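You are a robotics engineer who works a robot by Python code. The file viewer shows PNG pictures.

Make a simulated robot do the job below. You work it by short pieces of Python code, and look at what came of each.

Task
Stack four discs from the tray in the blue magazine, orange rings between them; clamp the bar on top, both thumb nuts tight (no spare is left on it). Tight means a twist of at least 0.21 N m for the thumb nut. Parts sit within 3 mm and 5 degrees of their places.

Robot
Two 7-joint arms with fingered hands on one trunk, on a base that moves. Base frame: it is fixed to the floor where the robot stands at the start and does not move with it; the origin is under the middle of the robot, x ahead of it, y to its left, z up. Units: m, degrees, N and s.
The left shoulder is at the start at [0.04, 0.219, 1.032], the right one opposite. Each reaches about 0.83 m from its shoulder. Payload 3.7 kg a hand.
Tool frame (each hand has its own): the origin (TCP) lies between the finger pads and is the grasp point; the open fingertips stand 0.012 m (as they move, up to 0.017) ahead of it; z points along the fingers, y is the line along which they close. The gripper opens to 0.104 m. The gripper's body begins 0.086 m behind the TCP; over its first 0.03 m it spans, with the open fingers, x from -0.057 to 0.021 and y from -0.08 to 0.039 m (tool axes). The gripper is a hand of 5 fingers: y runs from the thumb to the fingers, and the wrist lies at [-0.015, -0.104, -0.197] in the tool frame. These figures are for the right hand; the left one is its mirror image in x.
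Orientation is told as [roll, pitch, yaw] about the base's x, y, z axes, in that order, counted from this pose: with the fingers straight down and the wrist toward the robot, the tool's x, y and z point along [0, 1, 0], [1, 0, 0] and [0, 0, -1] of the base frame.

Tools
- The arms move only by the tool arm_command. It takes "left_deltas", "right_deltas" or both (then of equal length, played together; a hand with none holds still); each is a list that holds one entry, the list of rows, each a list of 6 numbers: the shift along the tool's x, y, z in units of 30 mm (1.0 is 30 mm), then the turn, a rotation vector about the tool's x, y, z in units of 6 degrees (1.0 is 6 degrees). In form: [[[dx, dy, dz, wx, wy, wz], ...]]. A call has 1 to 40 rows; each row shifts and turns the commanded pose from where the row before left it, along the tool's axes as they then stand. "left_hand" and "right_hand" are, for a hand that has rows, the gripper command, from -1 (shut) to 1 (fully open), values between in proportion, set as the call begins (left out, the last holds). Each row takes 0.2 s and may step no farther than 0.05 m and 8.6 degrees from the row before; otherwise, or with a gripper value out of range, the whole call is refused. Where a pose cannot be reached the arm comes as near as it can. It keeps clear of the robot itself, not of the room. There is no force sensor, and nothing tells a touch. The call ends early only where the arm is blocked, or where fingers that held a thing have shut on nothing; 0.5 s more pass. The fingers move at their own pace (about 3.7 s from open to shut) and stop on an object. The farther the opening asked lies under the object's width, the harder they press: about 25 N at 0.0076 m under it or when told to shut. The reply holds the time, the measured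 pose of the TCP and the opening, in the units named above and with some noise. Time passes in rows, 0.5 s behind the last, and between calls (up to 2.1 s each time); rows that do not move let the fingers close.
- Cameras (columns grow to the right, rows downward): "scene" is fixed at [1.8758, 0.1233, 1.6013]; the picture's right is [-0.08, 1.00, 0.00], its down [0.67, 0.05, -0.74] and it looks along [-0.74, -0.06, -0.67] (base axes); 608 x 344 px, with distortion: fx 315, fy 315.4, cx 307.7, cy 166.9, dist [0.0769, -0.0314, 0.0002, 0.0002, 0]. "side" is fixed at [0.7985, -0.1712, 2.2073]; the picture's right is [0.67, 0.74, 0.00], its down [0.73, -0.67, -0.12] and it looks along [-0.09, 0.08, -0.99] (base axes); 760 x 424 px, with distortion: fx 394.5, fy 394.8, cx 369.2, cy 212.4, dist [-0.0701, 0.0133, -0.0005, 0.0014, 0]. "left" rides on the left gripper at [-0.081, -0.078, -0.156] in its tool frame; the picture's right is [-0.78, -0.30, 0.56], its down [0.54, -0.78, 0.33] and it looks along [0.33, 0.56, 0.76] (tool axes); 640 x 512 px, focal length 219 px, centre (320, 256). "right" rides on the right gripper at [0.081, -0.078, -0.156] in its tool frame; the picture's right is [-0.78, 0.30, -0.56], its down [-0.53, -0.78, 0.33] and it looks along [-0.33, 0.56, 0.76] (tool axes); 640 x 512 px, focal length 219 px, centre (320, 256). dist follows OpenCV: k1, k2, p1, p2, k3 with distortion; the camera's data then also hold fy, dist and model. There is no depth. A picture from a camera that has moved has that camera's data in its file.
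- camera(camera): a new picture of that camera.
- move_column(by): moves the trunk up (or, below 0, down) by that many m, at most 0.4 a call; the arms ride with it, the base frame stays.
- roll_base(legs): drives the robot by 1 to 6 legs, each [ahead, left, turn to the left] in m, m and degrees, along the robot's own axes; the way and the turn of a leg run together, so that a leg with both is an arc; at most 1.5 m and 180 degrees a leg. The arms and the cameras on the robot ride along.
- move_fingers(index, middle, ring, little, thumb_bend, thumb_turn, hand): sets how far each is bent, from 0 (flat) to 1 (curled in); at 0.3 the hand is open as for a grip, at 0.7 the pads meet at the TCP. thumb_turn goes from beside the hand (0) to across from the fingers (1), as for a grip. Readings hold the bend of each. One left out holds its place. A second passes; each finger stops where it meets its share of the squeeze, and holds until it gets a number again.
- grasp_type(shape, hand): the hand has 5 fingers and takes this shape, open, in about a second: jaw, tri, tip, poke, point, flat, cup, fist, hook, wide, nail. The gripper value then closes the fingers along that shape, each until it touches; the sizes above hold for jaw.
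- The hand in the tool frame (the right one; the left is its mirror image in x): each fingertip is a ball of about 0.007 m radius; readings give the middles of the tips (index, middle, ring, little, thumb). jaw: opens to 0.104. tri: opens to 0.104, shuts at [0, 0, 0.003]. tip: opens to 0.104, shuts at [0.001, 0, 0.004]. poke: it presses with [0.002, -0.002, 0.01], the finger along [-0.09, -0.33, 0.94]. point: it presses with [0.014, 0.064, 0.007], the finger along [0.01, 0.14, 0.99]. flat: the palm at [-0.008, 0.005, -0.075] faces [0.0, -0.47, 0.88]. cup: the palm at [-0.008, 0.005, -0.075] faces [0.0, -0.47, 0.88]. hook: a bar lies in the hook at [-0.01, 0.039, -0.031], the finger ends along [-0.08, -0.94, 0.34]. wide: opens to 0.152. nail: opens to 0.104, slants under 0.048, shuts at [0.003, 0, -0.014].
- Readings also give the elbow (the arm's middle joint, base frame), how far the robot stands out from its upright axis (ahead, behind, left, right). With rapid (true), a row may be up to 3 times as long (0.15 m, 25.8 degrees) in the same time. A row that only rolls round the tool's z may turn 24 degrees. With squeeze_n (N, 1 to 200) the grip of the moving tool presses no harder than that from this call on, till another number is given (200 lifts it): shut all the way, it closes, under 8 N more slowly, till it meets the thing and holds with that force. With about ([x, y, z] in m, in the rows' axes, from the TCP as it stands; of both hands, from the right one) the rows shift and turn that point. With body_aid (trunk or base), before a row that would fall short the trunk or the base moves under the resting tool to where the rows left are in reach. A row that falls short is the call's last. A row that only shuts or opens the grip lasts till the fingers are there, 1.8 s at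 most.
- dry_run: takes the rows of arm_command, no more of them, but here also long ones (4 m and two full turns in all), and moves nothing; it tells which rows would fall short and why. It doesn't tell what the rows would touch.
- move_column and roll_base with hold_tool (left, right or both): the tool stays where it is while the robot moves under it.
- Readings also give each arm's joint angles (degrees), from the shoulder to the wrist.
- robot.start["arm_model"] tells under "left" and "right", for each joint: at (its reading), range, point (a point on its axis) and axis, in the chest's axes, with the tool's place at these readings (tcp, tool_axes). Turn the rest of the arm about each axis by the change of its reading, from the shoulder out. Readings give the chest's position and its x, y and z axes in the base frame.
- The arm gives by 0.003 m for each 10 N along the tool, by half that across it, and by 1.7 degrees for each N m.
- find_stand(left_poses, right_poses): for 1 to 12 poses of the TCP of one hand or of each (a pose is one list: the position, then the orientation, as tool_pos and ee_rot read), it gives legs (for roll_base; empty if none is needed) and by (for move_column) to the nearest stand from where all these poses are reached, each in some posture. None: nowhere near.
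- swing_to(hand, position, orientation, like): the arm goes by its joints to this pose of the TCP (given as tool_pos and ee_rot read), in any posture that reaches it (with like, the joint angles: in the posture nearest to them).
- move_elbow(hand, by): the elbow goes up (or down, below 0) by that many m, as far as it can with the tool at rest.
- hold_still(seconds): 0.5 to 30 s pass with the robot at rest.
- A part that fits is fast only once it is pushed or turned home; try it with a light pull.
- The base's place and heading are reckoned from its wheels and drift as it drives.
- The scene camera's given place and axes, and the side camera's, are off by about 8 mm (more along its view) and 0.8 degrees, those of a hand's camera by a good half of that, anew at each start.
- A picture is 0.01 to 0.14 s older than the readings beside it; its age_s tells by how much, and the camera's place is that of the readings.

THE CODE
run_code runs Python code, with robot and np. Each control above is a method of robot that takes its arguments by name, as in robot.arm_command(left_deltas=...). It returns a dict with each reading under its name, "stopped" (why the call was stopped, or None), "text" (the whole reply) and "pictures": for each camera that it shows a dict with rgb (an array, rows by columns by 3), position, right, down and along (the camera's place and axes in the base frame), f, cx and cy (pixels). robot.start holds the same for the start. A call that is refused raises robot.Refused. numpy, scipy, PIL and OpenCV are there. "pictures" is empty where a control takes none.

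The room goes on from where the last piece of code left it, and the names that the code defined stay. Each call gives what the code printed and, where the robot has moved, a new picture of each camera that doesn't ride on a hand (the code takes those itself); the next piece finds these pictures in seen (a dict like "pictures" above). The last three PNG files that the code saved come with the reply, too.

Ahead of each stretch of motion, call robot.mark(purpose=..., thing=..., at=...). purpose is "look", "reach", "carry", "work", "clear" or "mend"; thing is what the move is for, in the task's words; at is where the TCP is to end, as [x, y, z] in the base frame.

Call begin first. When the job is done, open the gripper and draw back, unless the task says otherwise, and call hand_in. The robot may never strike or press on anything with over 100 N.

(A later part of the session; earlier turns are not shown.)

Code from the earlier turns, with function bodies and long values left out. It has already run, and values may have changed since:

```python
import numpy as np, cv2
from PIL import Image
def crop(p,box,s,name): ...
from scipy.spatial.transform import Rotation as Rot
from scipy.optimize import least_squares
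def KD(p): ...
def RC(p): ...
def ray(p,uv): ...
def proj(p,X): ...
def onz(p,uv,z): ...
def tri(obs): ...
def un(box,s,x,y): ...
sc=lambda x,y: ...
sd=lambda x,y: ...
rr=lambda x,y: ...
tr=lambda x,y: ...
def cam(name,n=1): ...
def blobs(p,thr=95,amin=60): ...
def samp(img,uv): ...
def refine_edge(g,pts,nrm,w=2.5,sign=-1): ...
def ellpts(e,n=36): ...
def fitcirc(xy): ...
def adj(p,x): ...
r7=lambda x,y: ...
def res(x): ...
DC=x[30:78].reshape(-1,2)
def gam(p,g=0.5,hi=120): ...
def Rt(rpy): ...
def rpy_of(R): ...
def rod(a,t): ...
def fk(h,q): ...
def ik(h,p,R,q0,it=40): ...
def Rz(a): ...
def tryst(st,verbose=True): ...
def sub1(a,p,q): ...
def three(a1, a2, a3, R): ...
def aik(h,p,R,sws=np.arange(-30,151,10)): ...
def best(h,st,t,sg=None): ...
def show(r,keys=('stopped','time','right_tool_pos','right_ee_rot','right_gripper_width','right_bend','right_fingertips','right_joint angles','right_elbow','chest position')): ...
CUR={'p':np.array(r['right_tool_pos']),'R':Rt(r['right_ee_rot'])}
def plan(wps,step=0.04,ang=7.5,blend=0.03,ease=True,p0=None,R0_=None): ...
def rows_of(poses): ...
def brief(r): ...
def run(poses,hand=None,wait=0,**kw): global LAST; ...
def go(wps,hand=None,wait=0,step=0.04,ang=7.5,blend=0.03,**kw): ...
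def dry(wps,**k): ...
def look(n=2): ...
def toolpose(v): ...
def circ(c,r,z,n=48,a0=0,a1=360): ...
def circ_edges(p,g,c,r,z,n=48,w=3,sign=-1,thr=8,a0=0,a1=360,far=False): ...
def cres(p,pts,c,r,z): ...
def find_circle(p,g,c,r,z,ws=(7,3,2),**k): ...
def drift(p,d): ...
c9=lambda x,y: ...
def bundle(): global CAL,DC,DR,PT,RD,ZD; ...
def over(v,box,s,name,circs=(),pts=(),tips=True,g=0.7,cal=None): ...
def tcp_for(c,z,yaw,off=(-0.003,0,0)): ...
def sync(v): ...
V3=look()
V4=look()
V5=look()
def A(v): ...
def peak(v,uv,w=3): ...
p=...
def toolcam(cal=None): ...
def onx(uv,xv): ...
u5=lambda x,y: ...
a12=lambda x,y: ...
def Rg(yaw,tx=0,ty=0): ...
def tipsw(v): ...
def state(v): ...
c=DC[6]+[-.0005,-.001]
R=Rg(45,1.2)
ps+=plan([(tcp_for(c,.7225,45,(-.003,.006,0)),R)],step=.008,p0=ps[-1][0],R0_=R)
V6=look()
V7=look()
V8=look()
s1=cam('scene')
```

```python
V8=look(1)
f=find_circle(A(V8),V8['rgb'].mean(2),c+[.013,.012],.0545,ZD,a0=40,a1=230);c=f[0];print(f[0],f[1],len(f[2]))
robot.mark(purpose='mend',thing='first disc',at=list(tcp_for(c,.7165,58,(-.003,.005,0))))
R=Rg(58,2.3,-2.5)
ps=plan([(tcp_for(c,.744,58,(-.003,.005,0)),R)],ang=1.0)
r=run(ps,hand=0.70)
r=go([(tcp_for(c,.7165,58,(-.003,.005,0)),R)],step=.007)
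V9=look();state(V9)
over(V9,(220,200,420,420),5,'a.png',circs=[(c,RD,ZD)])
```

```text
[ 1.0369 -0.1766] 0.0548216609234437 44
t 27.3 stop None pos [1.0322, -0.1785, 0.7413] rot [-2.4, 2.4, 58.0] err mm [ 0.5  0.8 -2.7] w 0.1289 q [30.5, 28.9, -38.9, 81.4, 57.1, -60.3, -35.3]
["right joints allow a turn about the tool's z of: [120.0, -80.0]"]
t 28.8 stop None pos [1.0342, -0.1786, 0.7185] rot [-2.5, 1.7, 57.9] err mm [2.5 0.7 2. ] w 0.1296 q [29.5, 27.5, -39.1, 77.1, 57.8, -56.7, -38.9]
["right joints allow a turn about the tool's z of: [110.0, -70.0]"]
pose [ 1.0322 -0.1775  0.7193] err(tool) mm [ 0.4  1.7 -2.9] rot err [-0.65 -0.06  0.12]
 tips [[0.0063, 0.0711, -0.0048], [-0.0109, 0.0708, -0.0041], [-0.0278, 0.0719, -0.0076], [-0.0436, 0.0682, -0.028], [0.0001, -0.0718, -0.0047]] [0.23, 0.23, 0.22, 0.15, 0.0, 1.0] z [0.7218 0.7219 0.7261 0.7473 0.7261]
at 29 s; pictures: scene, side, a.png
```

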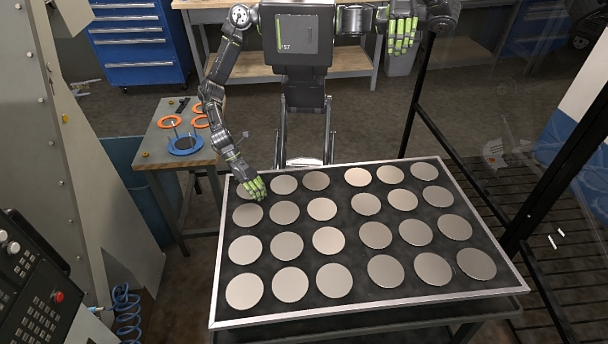

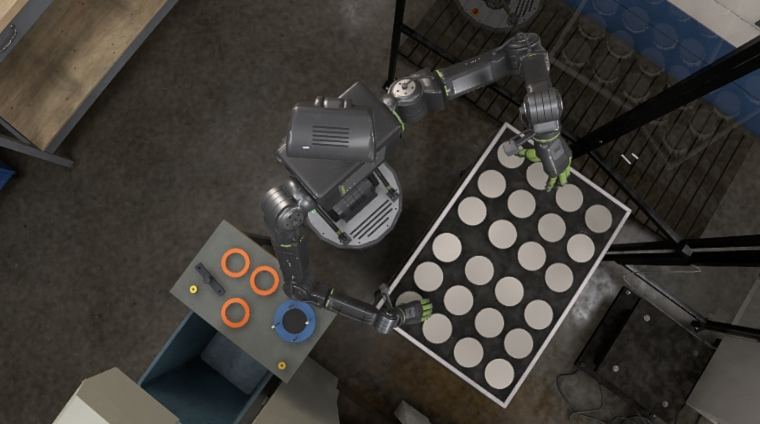

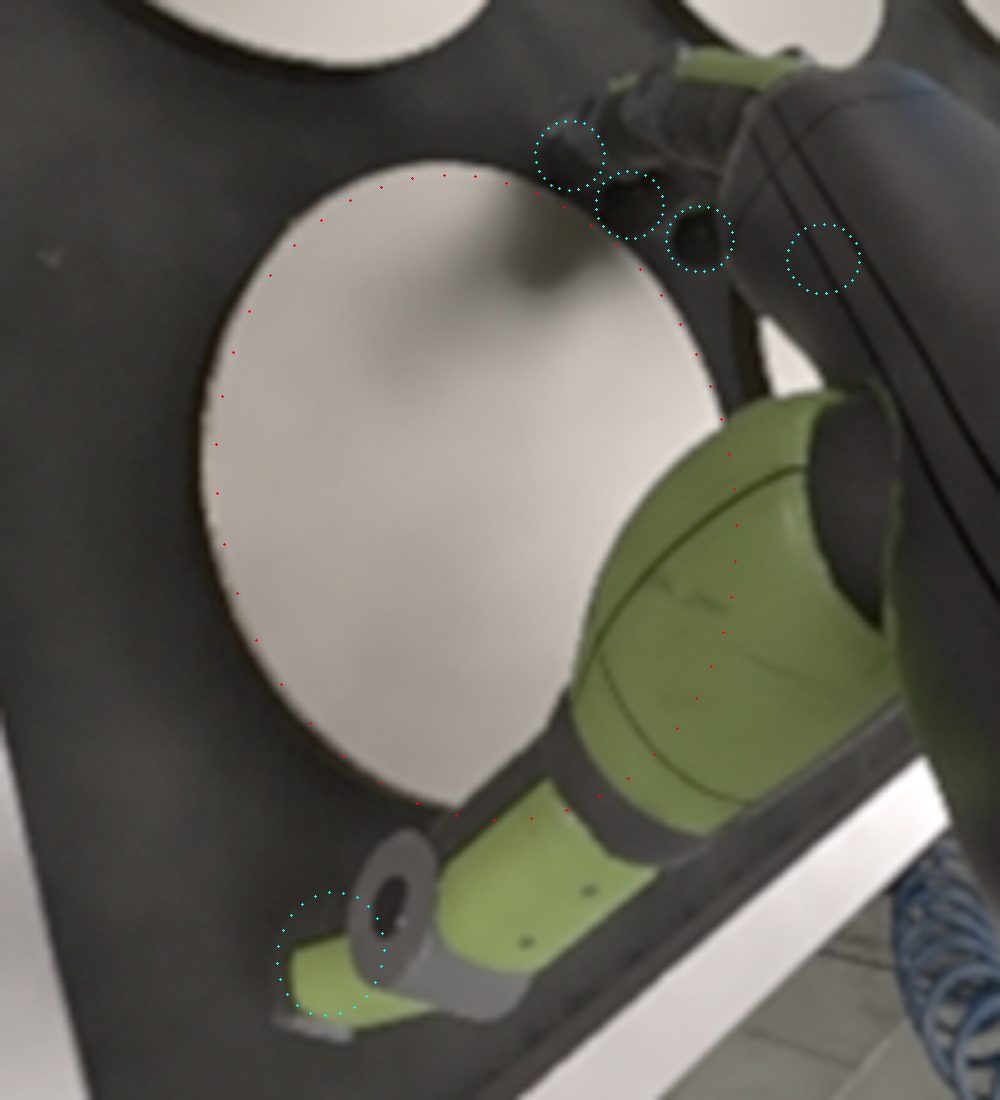

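```python
R=Rg(58,0.0,-2.5)
r=go([(tcp_for(c,.7222,58,(-.003,-.001,0)),R)])
r=run([],hand=0.1,wait=4,squeeze_n=12);V10=look(1);state(V10)
over(V10,(220,200,420,420),5,'a.png',circs=[(c,RD,ZD)])
crop(gam(V10,.6,130),(300,205,390,295),12,'b.png')
```

```text
t 29.5 stop None pos [1.0348, -0.1731, 0.7225] rot [-2.7, 0.2, 57.9] err mm [-0.1  1.1  0.3] w 0.1285 q [29.0, 27.5, -38.6, 77.7, 58.3, -55.7, -39.3]
["right joints allow a turn about the tool's z of: [110.0, -80.0]"]
t 31.0 stop None pos [1.0357, -0.1726, 0.7227] rot [-2.5, 0.0, 57.8] err mm [0.8 1.6 0.5] w 0.1037 q [29.2, 27.4, -38.5, 77.8, 58.6, -55.9, -39.2]
["right joints allow a turn about the tool's z of: [110.0, -80.0]"]
pose [ 1.0354 -0.172   0.7248] err(tool) mm [ 0.6  2.1 -2.6] rot err [-0.05 -0.1   0.2 ]
 tips [[0.0069, 0.0581, 0.0025], [-0.0112, 0.0599, 0.0032], [-0.0276, 0.0541, -0.0002], [-0.0426, 0.0533, -0.0175], [-0.0005, -0.0617, 0.0009]] [0.3, 0.3, 0.34, 0.34, 0.28, 0.97] z [0.722  0.7222 0.7263 0.7443 0.7239]
at 31 s; pictures: scene, side, a.png, b.png
```

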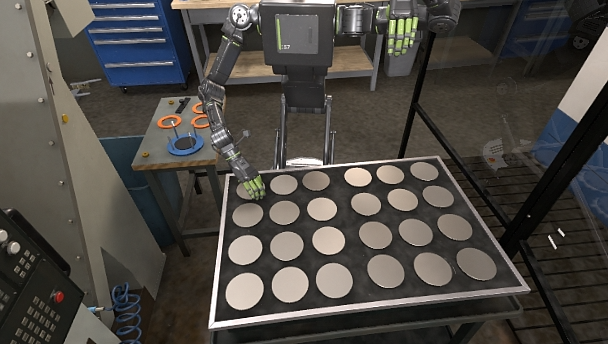

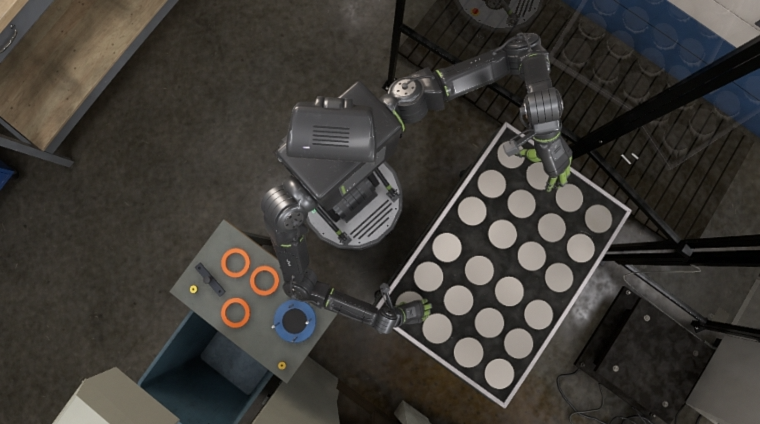

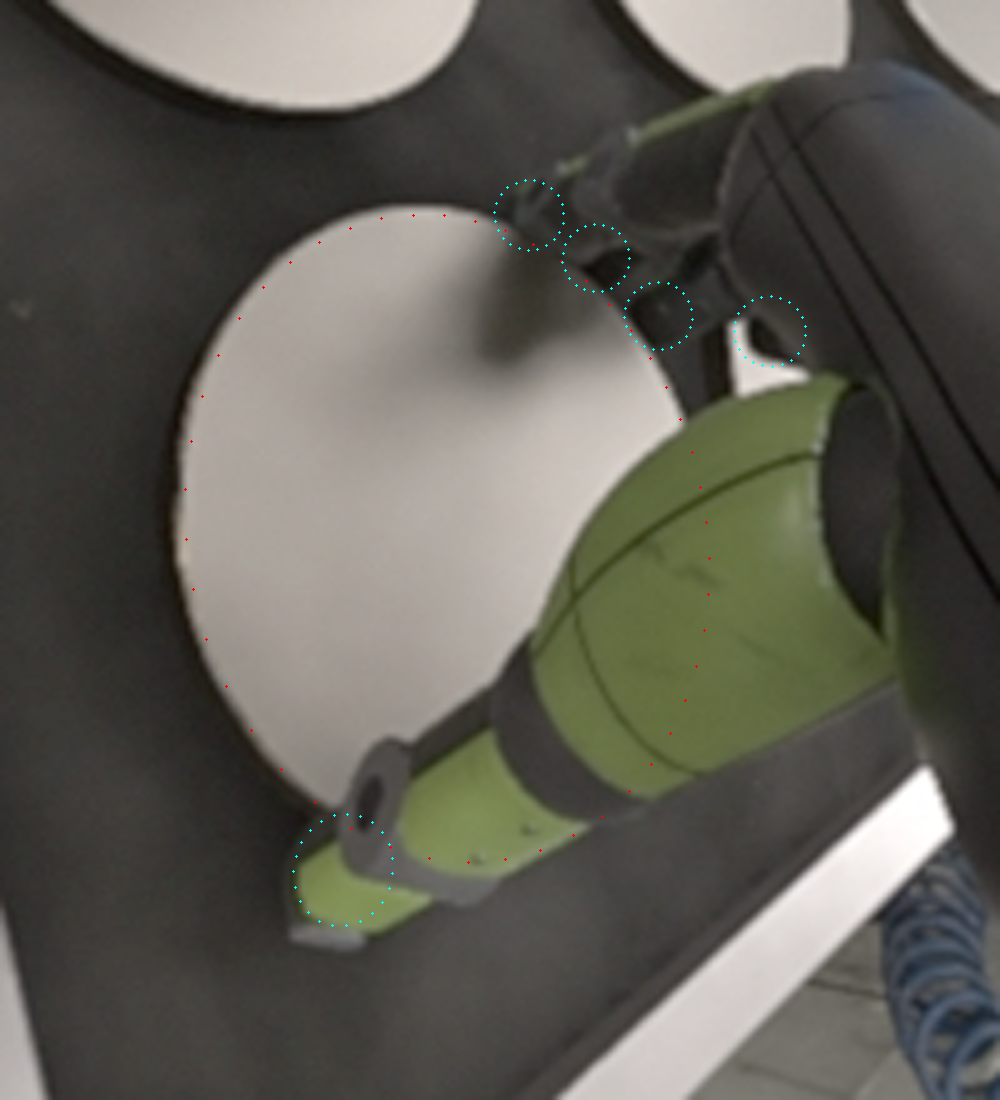

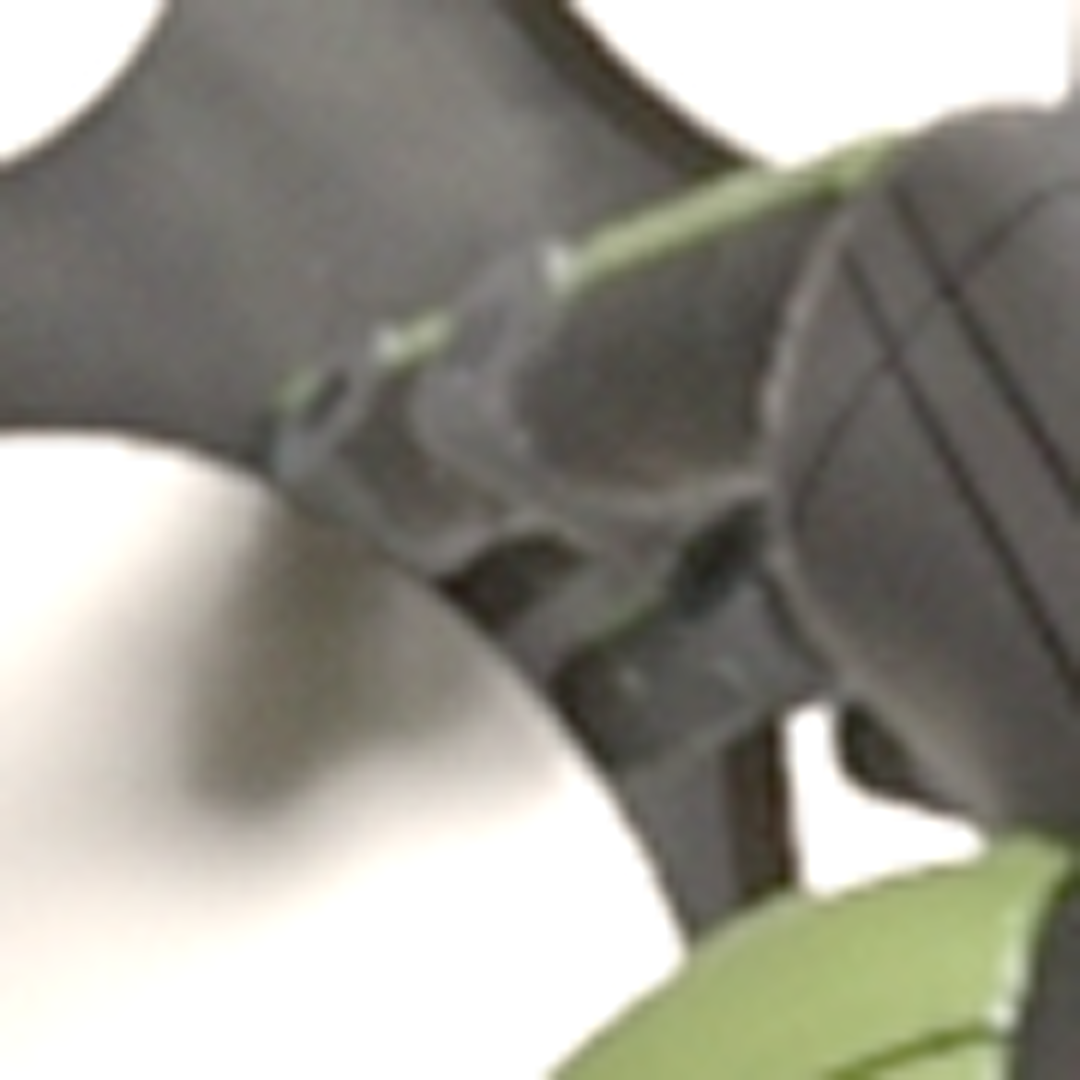

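```python
R=Rg(58,2.5,-3.0)
r=go([(tcp_for(c,.7200,58,(-.002,.007,0)),R)],hand=0.70,step=.004)
r=run([],hand=0.1,wait=5,squeeze_n=12);V11=look(1);state(V11)
over(V11,(220,200,420,420),5,'a.png',circs=[(c,RD,ZD)])
crop(gam(V11,.6,130),(300,205,390,295),12,'b.png')
```

```text
t 32.3 stop None pos [1.0313, -0.1802, 0.7194] rot [-2.8, 2.4, 57.8] err mm [-0.2  1.3 -0.6] w 0.1309 q [29.4, 27.9, -39.3, 78.0, 56.9, -57.2, -38.0]
["right joints allow a turn about the tool's z of: [110.0, -70.0]"]
t 34.6 stop None pos [1.0334, -0.1761, 0.7248] rot [-3.1, 1.3, 58.0] err mm [1.9 5.4 4.8] w 0.1013 q [29.4, 27.8, -39.0, 78.5, 57.3, -56.8, -38.3]
["right joints allow a turn about the tool's z of: [110.0, -70.0]"]
pose [ 1.0329 -0.1766  0.725 ] err(tool) mm [ 1.2  4.8 -5.1] rot err [-1.26 -0.24 -0.11]
 tips [[0.0068, 0.0622, 0.0027], [-0.0112, 0.0626, 0.002], [-0.0283, 0.0561, 0.0001], [-0.0428, 0.0534, -0.0185], [0.0006, -0.0574, 0.0026]] [0.28, 0.29, 0.33, 0.35, 0.33, 0.97] z [0.7205 0.7222 0.7252 0.7447 0.7236]
at 35 s; pictures: scene, side, a.png, b.png
```

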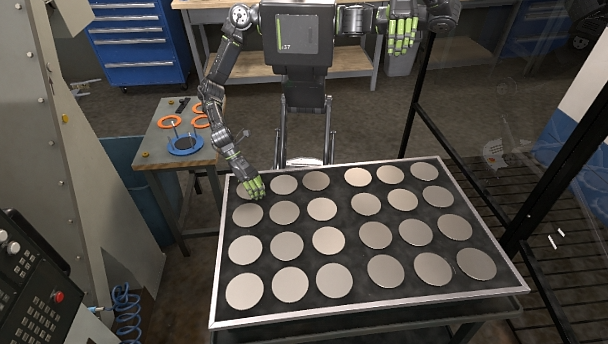

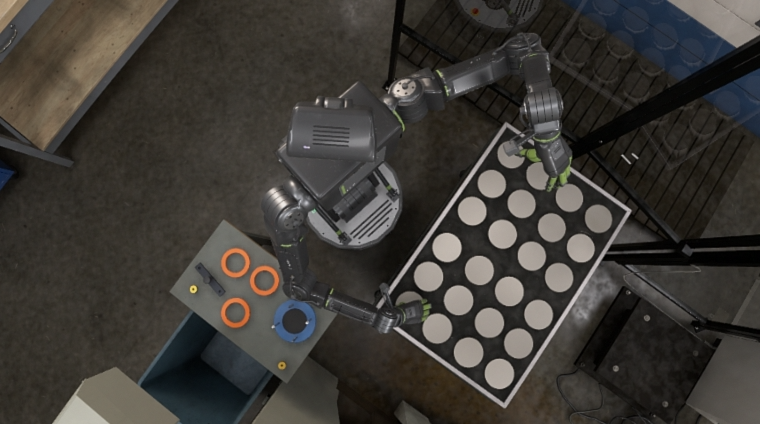

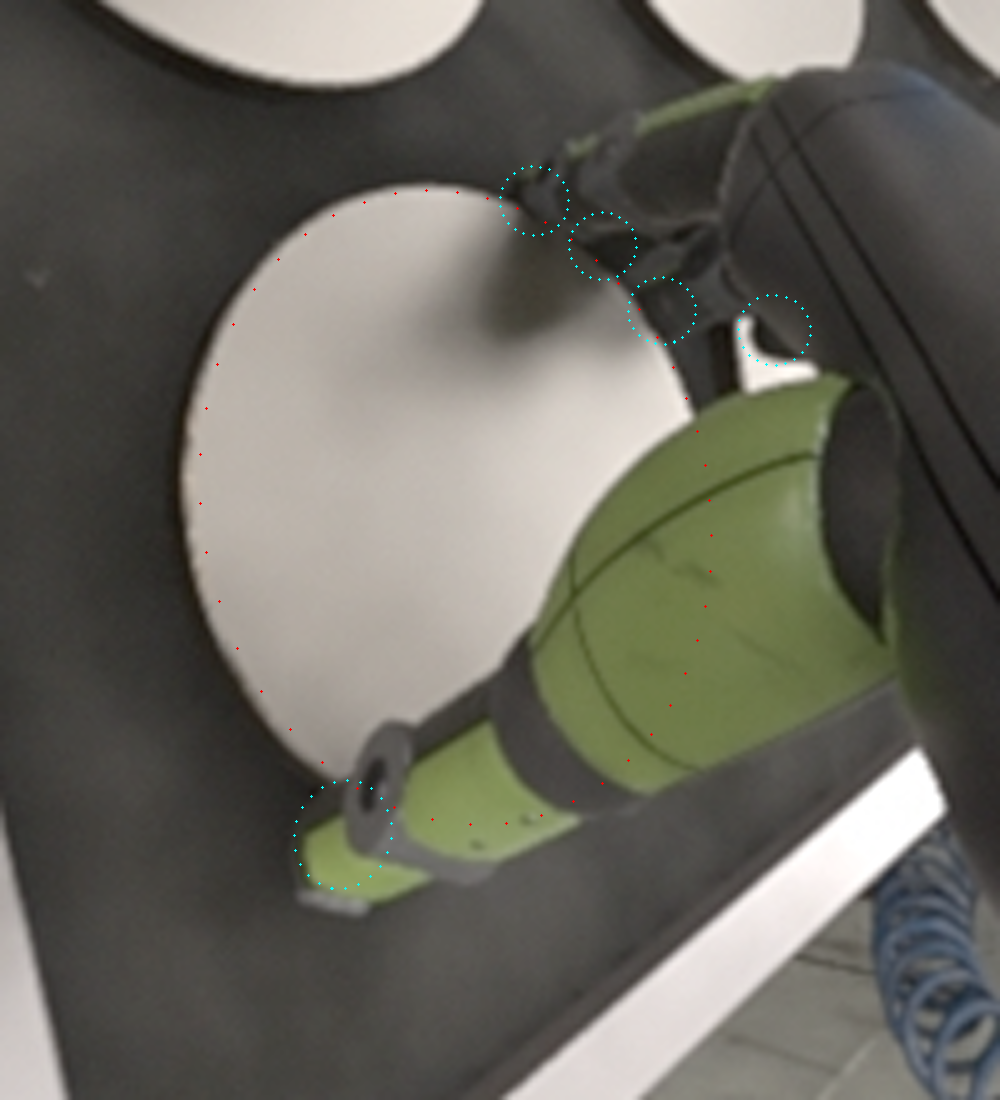

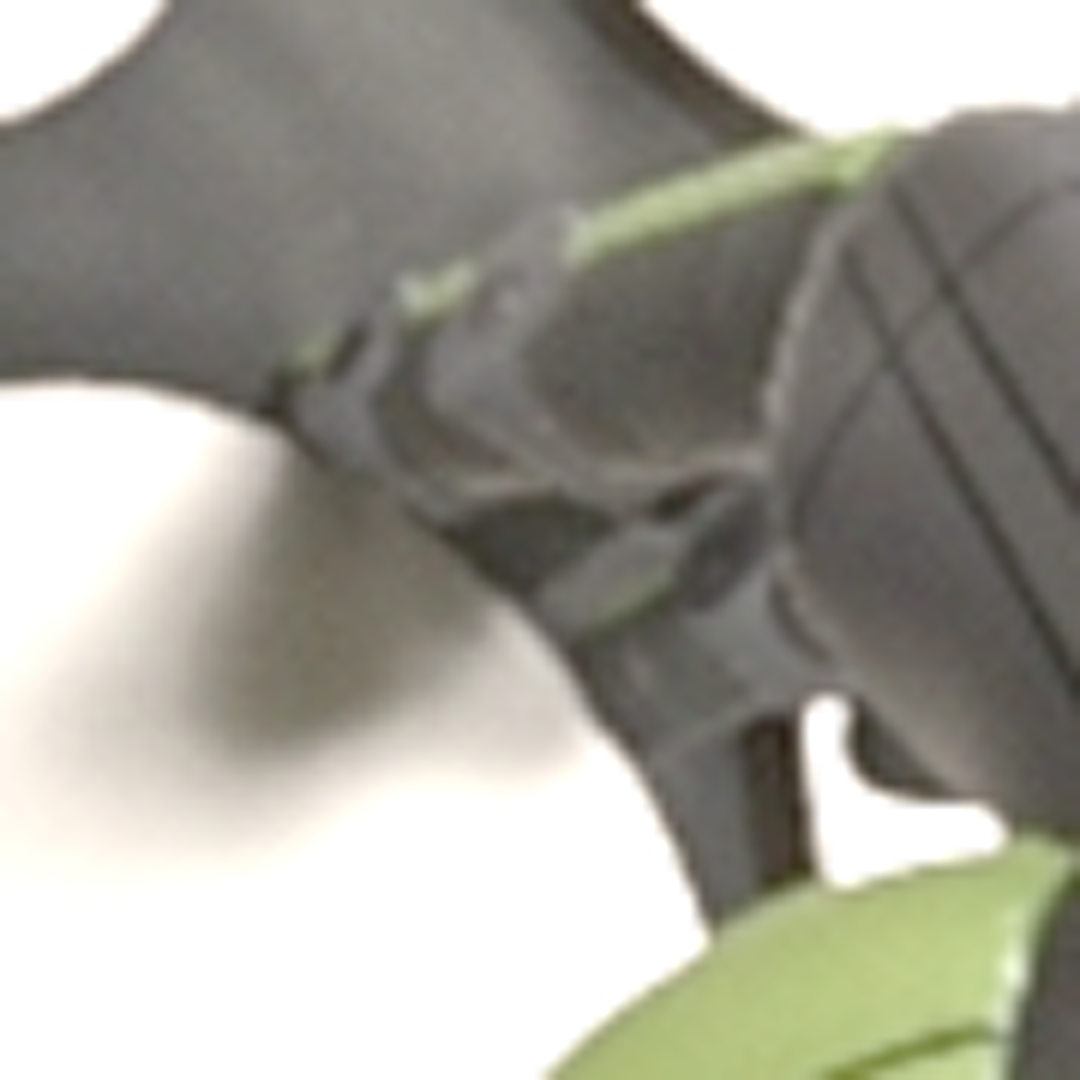

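```python
def fitdisc(v,c0,z0,r0=.0545,a0=0,a1=360,g=None,thr=8,bias=0.0,pr=True):
    p=A(v);g=v['rgb'].mean(2) if g is None else g
    f=find_circle(p,g,c0,r0,z0,a0=a0,a1=a1,n=72,thr=thr)
    pts=f[2]
    s=least_squares(lambda x:cres(p,pts,x[:2],r0,x[2])-bias,np.r_[f[0],z0],x_scale=.001,loss='cauchy',f_scale=.4)
    if pr: print('circle',s.x,'n',len(pts),'rms',np.sqrt(np.mean(s.fun**2)).round(2))
    return s.x
for v in(V9,V10,V11): fitdisc(v,c,ZD,a0=20,a1=225)
r=go([(CUR['p']+[0,0,.006],CUR['R'])],step=.002)
V12=look(1);state(V12);fitdisc(V12,c,ZD+.002,a0=20,a1=225)
over(V12,(220,200,420,420),5,'a.png',circs=[(c,RD,ZD)])
crop(gam(V12,.6,130),(300,205,390,295),12,'b.png')
```

```text
circle [ 1.0359 -0.1755  0.7259] n 70 rms 0.26
circle [ 1.0368 -0.1757  0.7252] n 65 rms 0.28
circle [ 1.0355 -0.1768  0.7258] n 65 rms 0.28
t 35.9 stop None pos [1.0344, -0.1758, 0.7274] rot [-2.8, 2.3, 58.0] err mm [2.9 5.7 1.4] w 0.0998 q [29.9, 28.0, -39.3, 78.9, 56.9, -58.2, -37.1]
["right joints allow a turn about the tool's z of: [120.0, -80.0]"]
pose [ 1.0325 -0.177   0.7279] err(tool) mm [ 1.5  4.3 -2.1] rot err [-0.16  0.09 -0.05]
 tips [[0.0069, 0.0589, 0.0022], [-0.0105, 0.0584, 0.0036], [-0.0274, 0.0551, 0.001], [-0.0423, 0.0528, -0.0168], [0.0006, -0.0574, 0.0026]] [0.29, 0.3, 0.34, 0.36, 0.21, 0.98] z [0.7229 0.7224 0.726  0.7446 0.7276]
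circle [ 1.0347 -0.1792  0.7249] n 63 rms 0.28
at 36 s; pictures: scene, side, a.png, b.png
```

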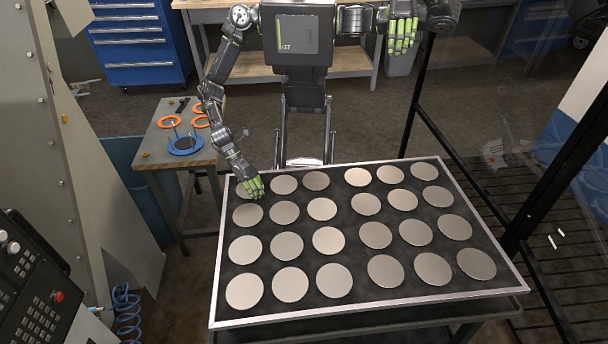

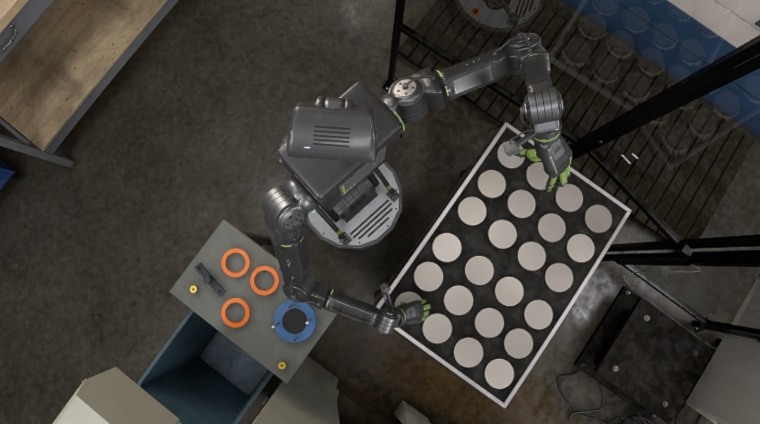

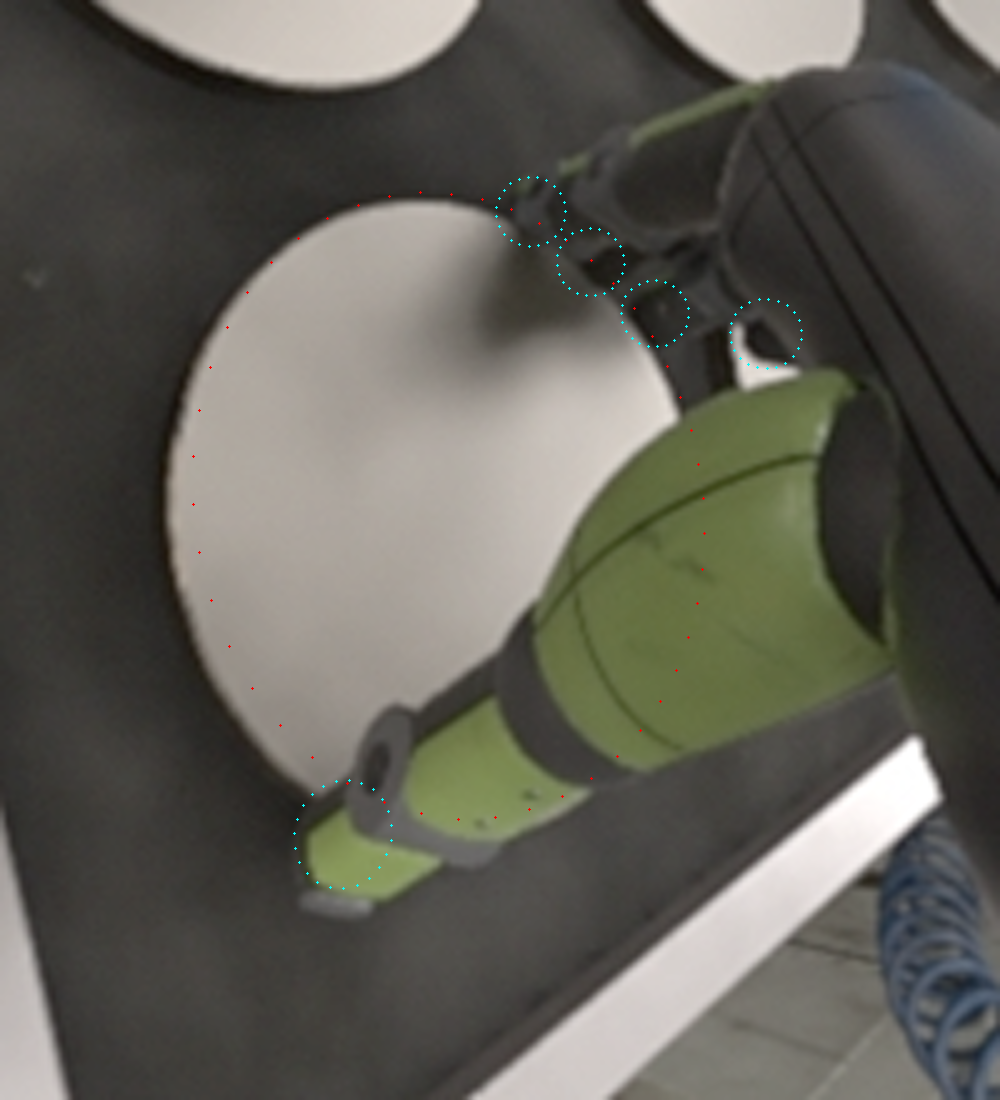

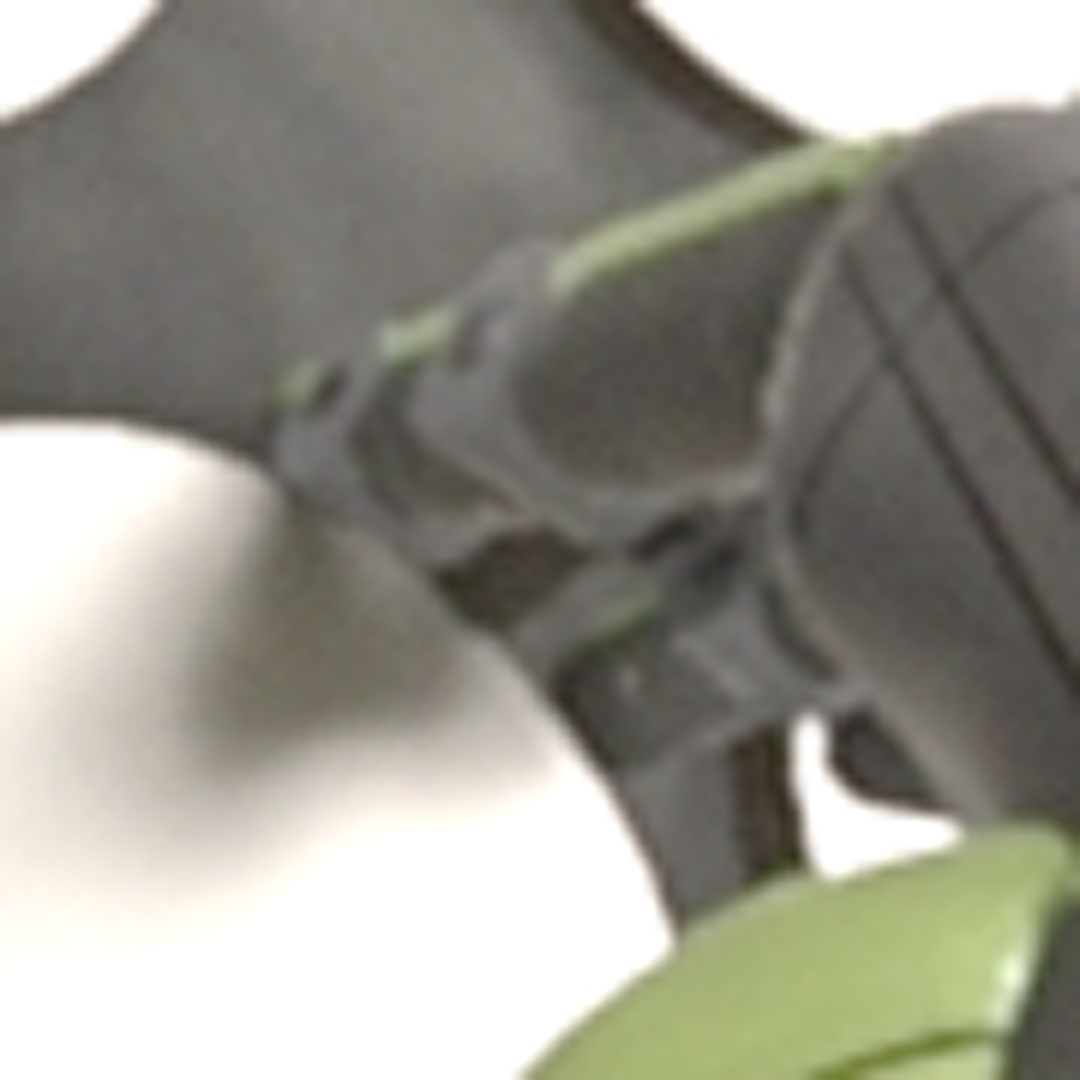

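```python
def tiltcam(p,c3,w):
    R,C=RC(p);B=Rot.from_rotvec([w[0],w[1],0]).as_matrix();q=dict(p)
    q['position']=B.T@(C-c3);q['right'],q['down'],q['along']=R@B;return q
def fit5(v,c0,z0,r0=.0545,a0=0,a1=360,g=None,thr=8,pr=True):
    p=A(v);g=v['rgb'].mean(2) if g is None else g
    f=find_circle(p,g,c0,r0,z0,a0=a0,a1=a1,n=72,thr=thr);pts=f[2];x=np.r_[f[0],z0,0,0]
    for it in range(2):
        s=least_squares(lambda x:cres(tiltcam(p,x[:3],x[3:]),pts,np.zeros(2),r0,0),x,x_scale=[.001]*3+[.01]*2,loss='cauchy',f_scale=.4);x=s.x
        if it==0: pts=circ_edges(tiltcam(p,x[:3],x[3:]),g,np.zeros(2),r0,0,n=90,w=2,a0=a0,a1=a1,thr=thr)
    tp,R=toolpose(v);n=Rot.from_rotvec([x[3],x[4],0]).as_matrix()[:,2]
    T=tipsw(v)-x[:3];h=T@n;rad=np.linalg.norm(T-h[:,None]*n,axis=1)
    H=Rt([0,0,rpy_of(R)[2]])
    if pr: print('disc',x[:3],'rise toward tool x,y deg',np.degrees(-(n@H)[:2]).round(1),'in tool',(R.T@(x[:3]-tp)*1e3).round(1),'tips h',(h*1e3).round(1),'rad',(rad*1e3).round(1),len(pts),np.sqrt(np.mean(s.fun**2)).round(2))
    return x
for v in(V3,V4,V5,V6,V7): fit5(v,DC[6],ZD,a0=10,a1=212)
for v in(V9,V10,V11,V12): fit5(v,c,ZD,a0=20,a1=225)
def strip(vs,box,s,name,hi=150):
    x0,y0,x1,y1=box
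    Image.fromarray(np.hstack([cv2.resize(np.ascontiguousarray(gam(v,.6,hi)[y0:y1,x0:x1]).astype(np.uint8),None,fx=s,fy=s,interpolation=cv2.INTER_CUBIC) for v in vs])).save(name)
strip([V7,V10,V11,V12],(270,320,330,400),6,'a.png');strip([V6,V7,V9,V11],(310,205,370,280),6,'b.png',110)
```

```text
disc [ 1.0262 -0.184   0.7237] rise toward tool x,y deg [-0.   1.6] in tool [-1.8 -0.6  4.2] tips h [ 8.7  7.  10.2 29.3 13.3] rad [74.1 74.6 79.9 80.5 72.3] 90 0.19
disc [ 1.0266 -0.184   0.7232] rise toward tool x,y deg [0.6 1.8] in tool [-2.6 -0.7  3.9] tips h [-1.5 -2.3  1.1 19.2  4. ] rad [58.3 59.8 59.8 65.2 58.4] 84 0.33
disc [ 1.0273 -0.185   0.7195] rise toward tool x,y deg [-0.1  2.9] in tool [-1.4  1.8 32.8] tips h [26.3 26.5 28.5 46.3 32.7] rad [52.3 52.3 59.5 66.7 53.3] 90 0.18
disc [ 1.0263 -0.1841  0.7231] rise toward tool x,y deg [-0.1  1.9] in tool [-3.4  7.9 -0.3] tips h [ 1.  -1.1  2.9 21.1  9.8] rad [63.7 64.3 69.  70.6 80. ] 90 0.22
disc [ 1.0265 -0.1839  0.719 ] rise toward tool x,y deg [0.7 3.2] in tool [-4.  10.2  4. ] tips h [ 3.3 -0.2  1.7 21.8  4.4] rad [56.9 57.7 56.9 64.8 61.1] 86 0.34
disc [ 1.0377 -0.1743  0.7222] rise toward tool x,y deg [-0.4  1.9] in tool [-3.   5.5 -2.9] tips h [-2.5 -2.5  1.6 22.7  6.4] rad [66.2 65.7 71.  75.4 77.1] 89 0.22
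disc [ 1.0378 -0.1751  0.7228] rise toward tool x,y deg [-0.1  1.4] in tool [-3.6 -1.4  2.2] tips h [-2.2 -2.2  2.1 20.   2.6] rad [60.3 61.7 60.4 67.  60.4] 83 0.25
disc [ 1.0366 -0.1762  0.7233] rise toward tool x,y deg [0.1 1.6] in tool [-2.9  2.4  1.8] tips h [-4.4 -2.7  0.5 20.   1.9] rad [60.5 60.7 59.5 64.9 59.8] 82 0.24
disc [ 1.0358 -0.1785  0.7222] rise toward tool x,y deg [-0.4  1.5] in tool [-3.3  0.7  5.8] tips h [-0.8 -1.4  2.2 20.7  7. ] rad [59.2 58.2 59.7 65.7 57.9] 82 0.26
at 36 s; pictures: a.png, b.png
```

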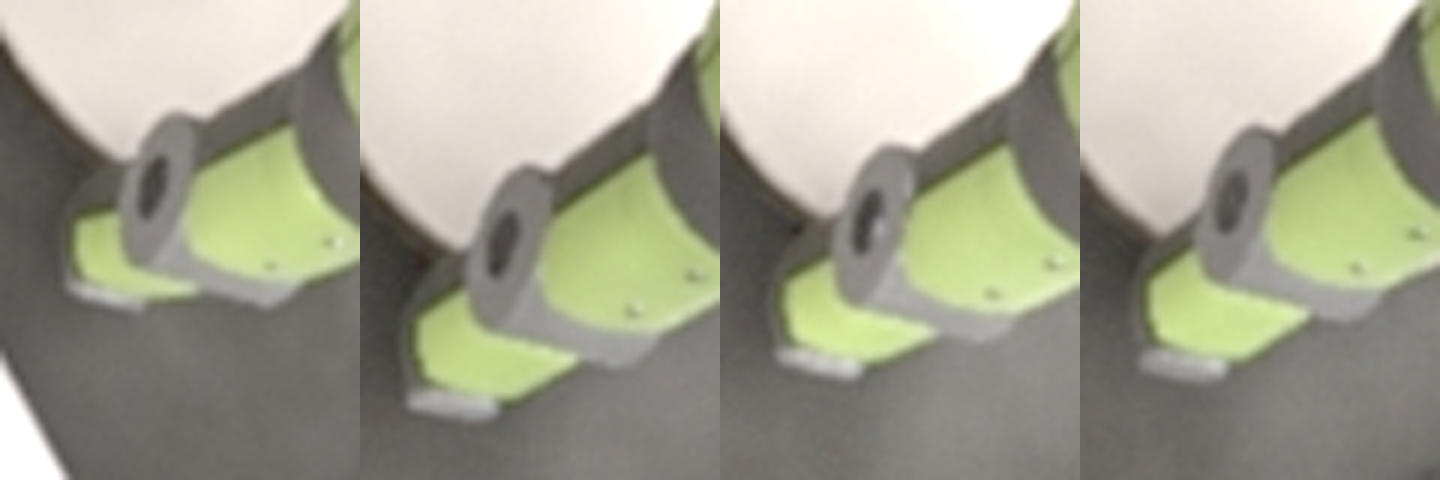

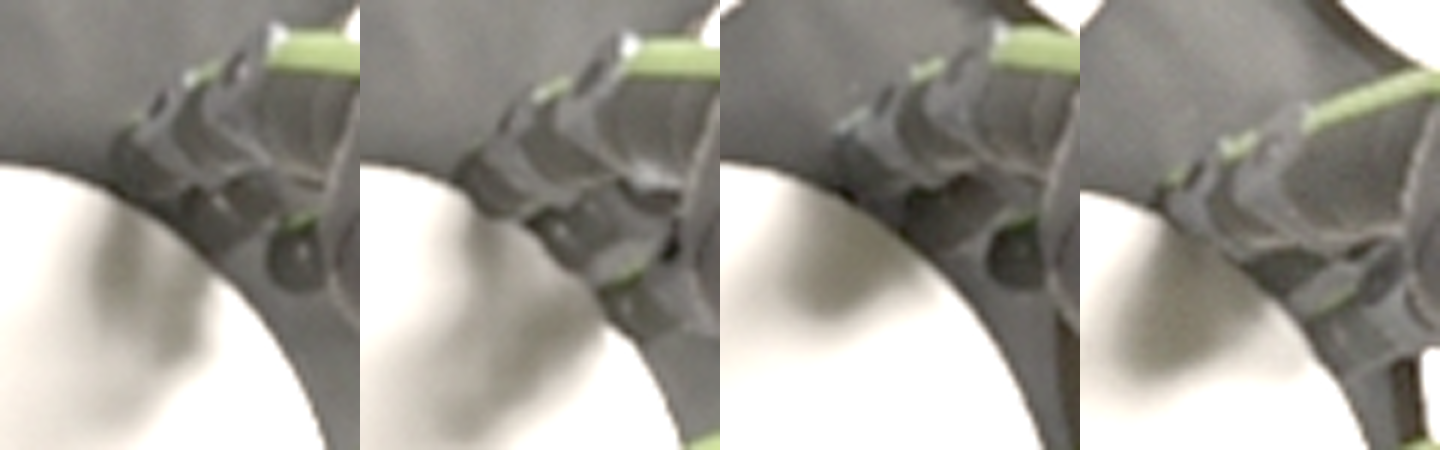

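```python
c=np.array([1.0358,-.1785]);R=Rg(58,3.0,-2.5)
ps=plan([(tcp_for(c,.7245,58,(-.002,.007,0)),R)],step=.0007)
ps+=plan([(tcp_for(c,.7205,58,(-.002,.0105,0)),R)],step=.003,p0=ps[-1][0],R0_=R)
r=run(ps,hand=0.69);V13=look(1);state(V13);fit5(V13,c,ZD,a0=20,a1=225)
over(V13,(220,200,420,420),5,'a.png',circs=[(c,RD,ZD)])
```

```text
t 37.5 stop None pos [1.0297, -0.1849, 0.7205] rot [-2.4, 2.7, 57.9] err mm [1.2 1.4 0. ] w 0.1284 q [29.4, 28.5, -39.1, 78.2, 57.6, -57.9, -38.3]
["right joints allow a turn about the tool's z of: [120.0, -70.0]"]
pose [ 1.0302 -0.1835  0.7211] err(tool) mm [ 0.1  3.2 -0.7] rot err [-0.36 -0.02 -0.1 ]
 tips [[0.0062, 0.0715, -0.0054], [-0.0115, 0.072, -0.0032], [-0.0275, 0.0719, -0.0068], [-0.0424, 0.0665, -0.0263], [-0.0004, -0.0713, -0.0047]] [0.23, 0.23, 0.22, 0.16, 0.0, 1.0] z [0.7229 0.7215 0.7258 0.7461 0.7291]
disc [ 1.0367 -0.1775  0.722 ] rise toward tool x,y deg [-0.5  1.6] in tool [-2.4  8.5 -1.2] tips h [-0.8 -2.5  1.7 22.1  9.4] rad [63.7 64.1 68.4 71.4 79.4] 88 0.22
at 38 s; pictures: scene, side, a.png
```

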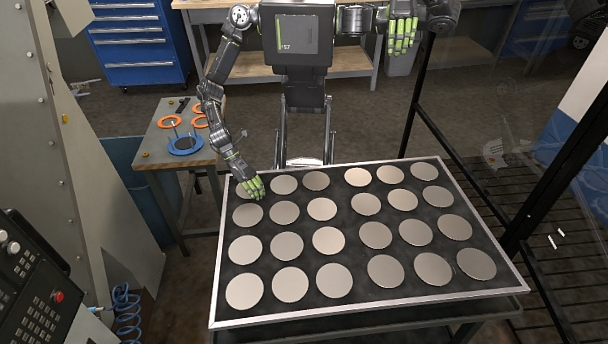

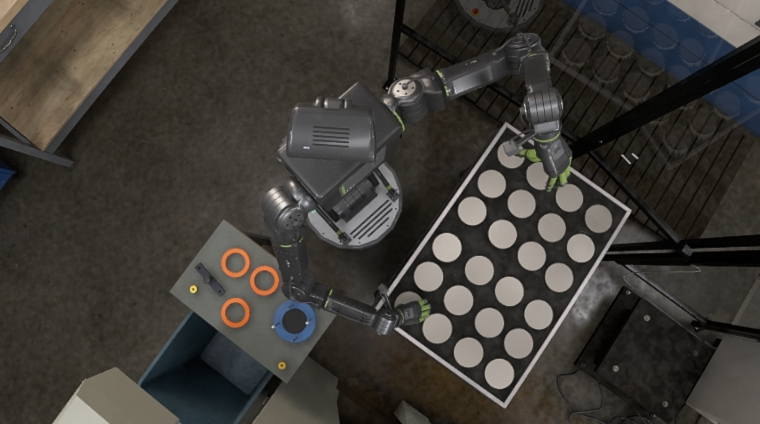

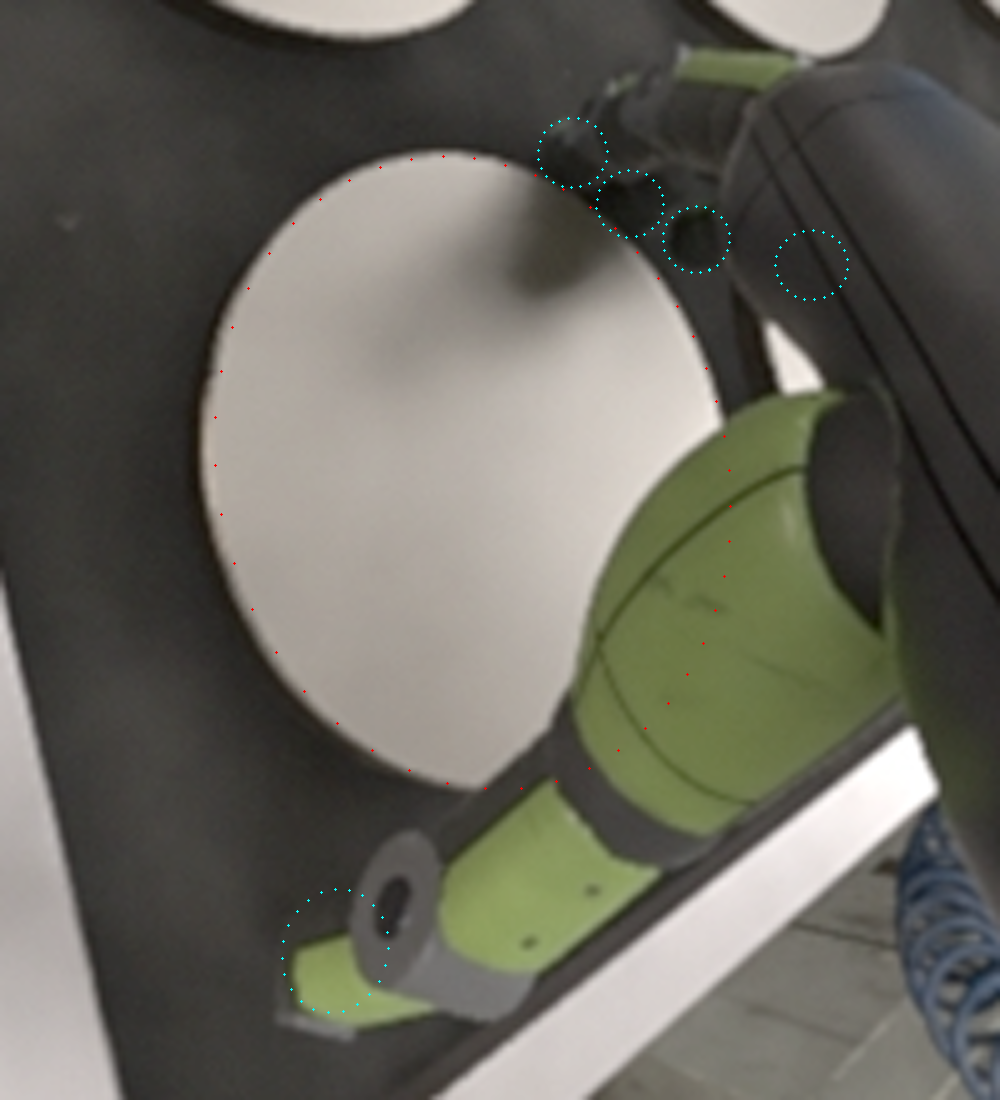

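```python
r=run([],hand=-1,wait=2,squeeze_n=25);V14=look(1);state(V14);fit5(V14,c,ZD,a0=20,a1=225)
over(V14,(220,200,420,420),5,'a.png',circs=[(c,RD,ZD)])
strip([V7,V13,V14],(310,205,370,280),7,'b.png',110)
```

```text
t 40.1 stop None pos [1.0297, -0.1824, 0.7249] rot [-2.7, 1.6, 58.1] err mm [1.2 3.9 4.4] w 0.1033 q [29.3, 28.5, -38.8, 78.6, 58.3, -57.4, -38.6]
["right joints allow a turn about the tool's z of: [120.0, -70.0]"]
pose [ 1.0304 -0.182   0.7254] err(tool) mm [ 0.5  4.5 -5.1] rot err [-1.38 -0.13 -0.07]
 tips [[0.0053, 0.0628, -0.0006], [-0.0108, 0.0645, 0.0022], [-0.0274, 0.0584, 0.0003], [-0.0433, 0.054, -0.0177], [-0.0005, -0.0541, 0.004]] [0.28, 0.28, 0.31, 0.34, 0.31, 0.97] z [0.724  0.7219 0.7247 0.7436 0.723 ]
disc [ 1.0353 -0.1786  0.7228] rise toward tool x,y deg [-0.   1.6] in tool [-2.3  5.6  2.6] tips h [-0.3 -2.5  0.5 19.4  1.8] rad [57.8 59.5 58.5 63.7 59.7] 81 0.24
at 40 s; pictures: scene, side, a.png, b.png
```

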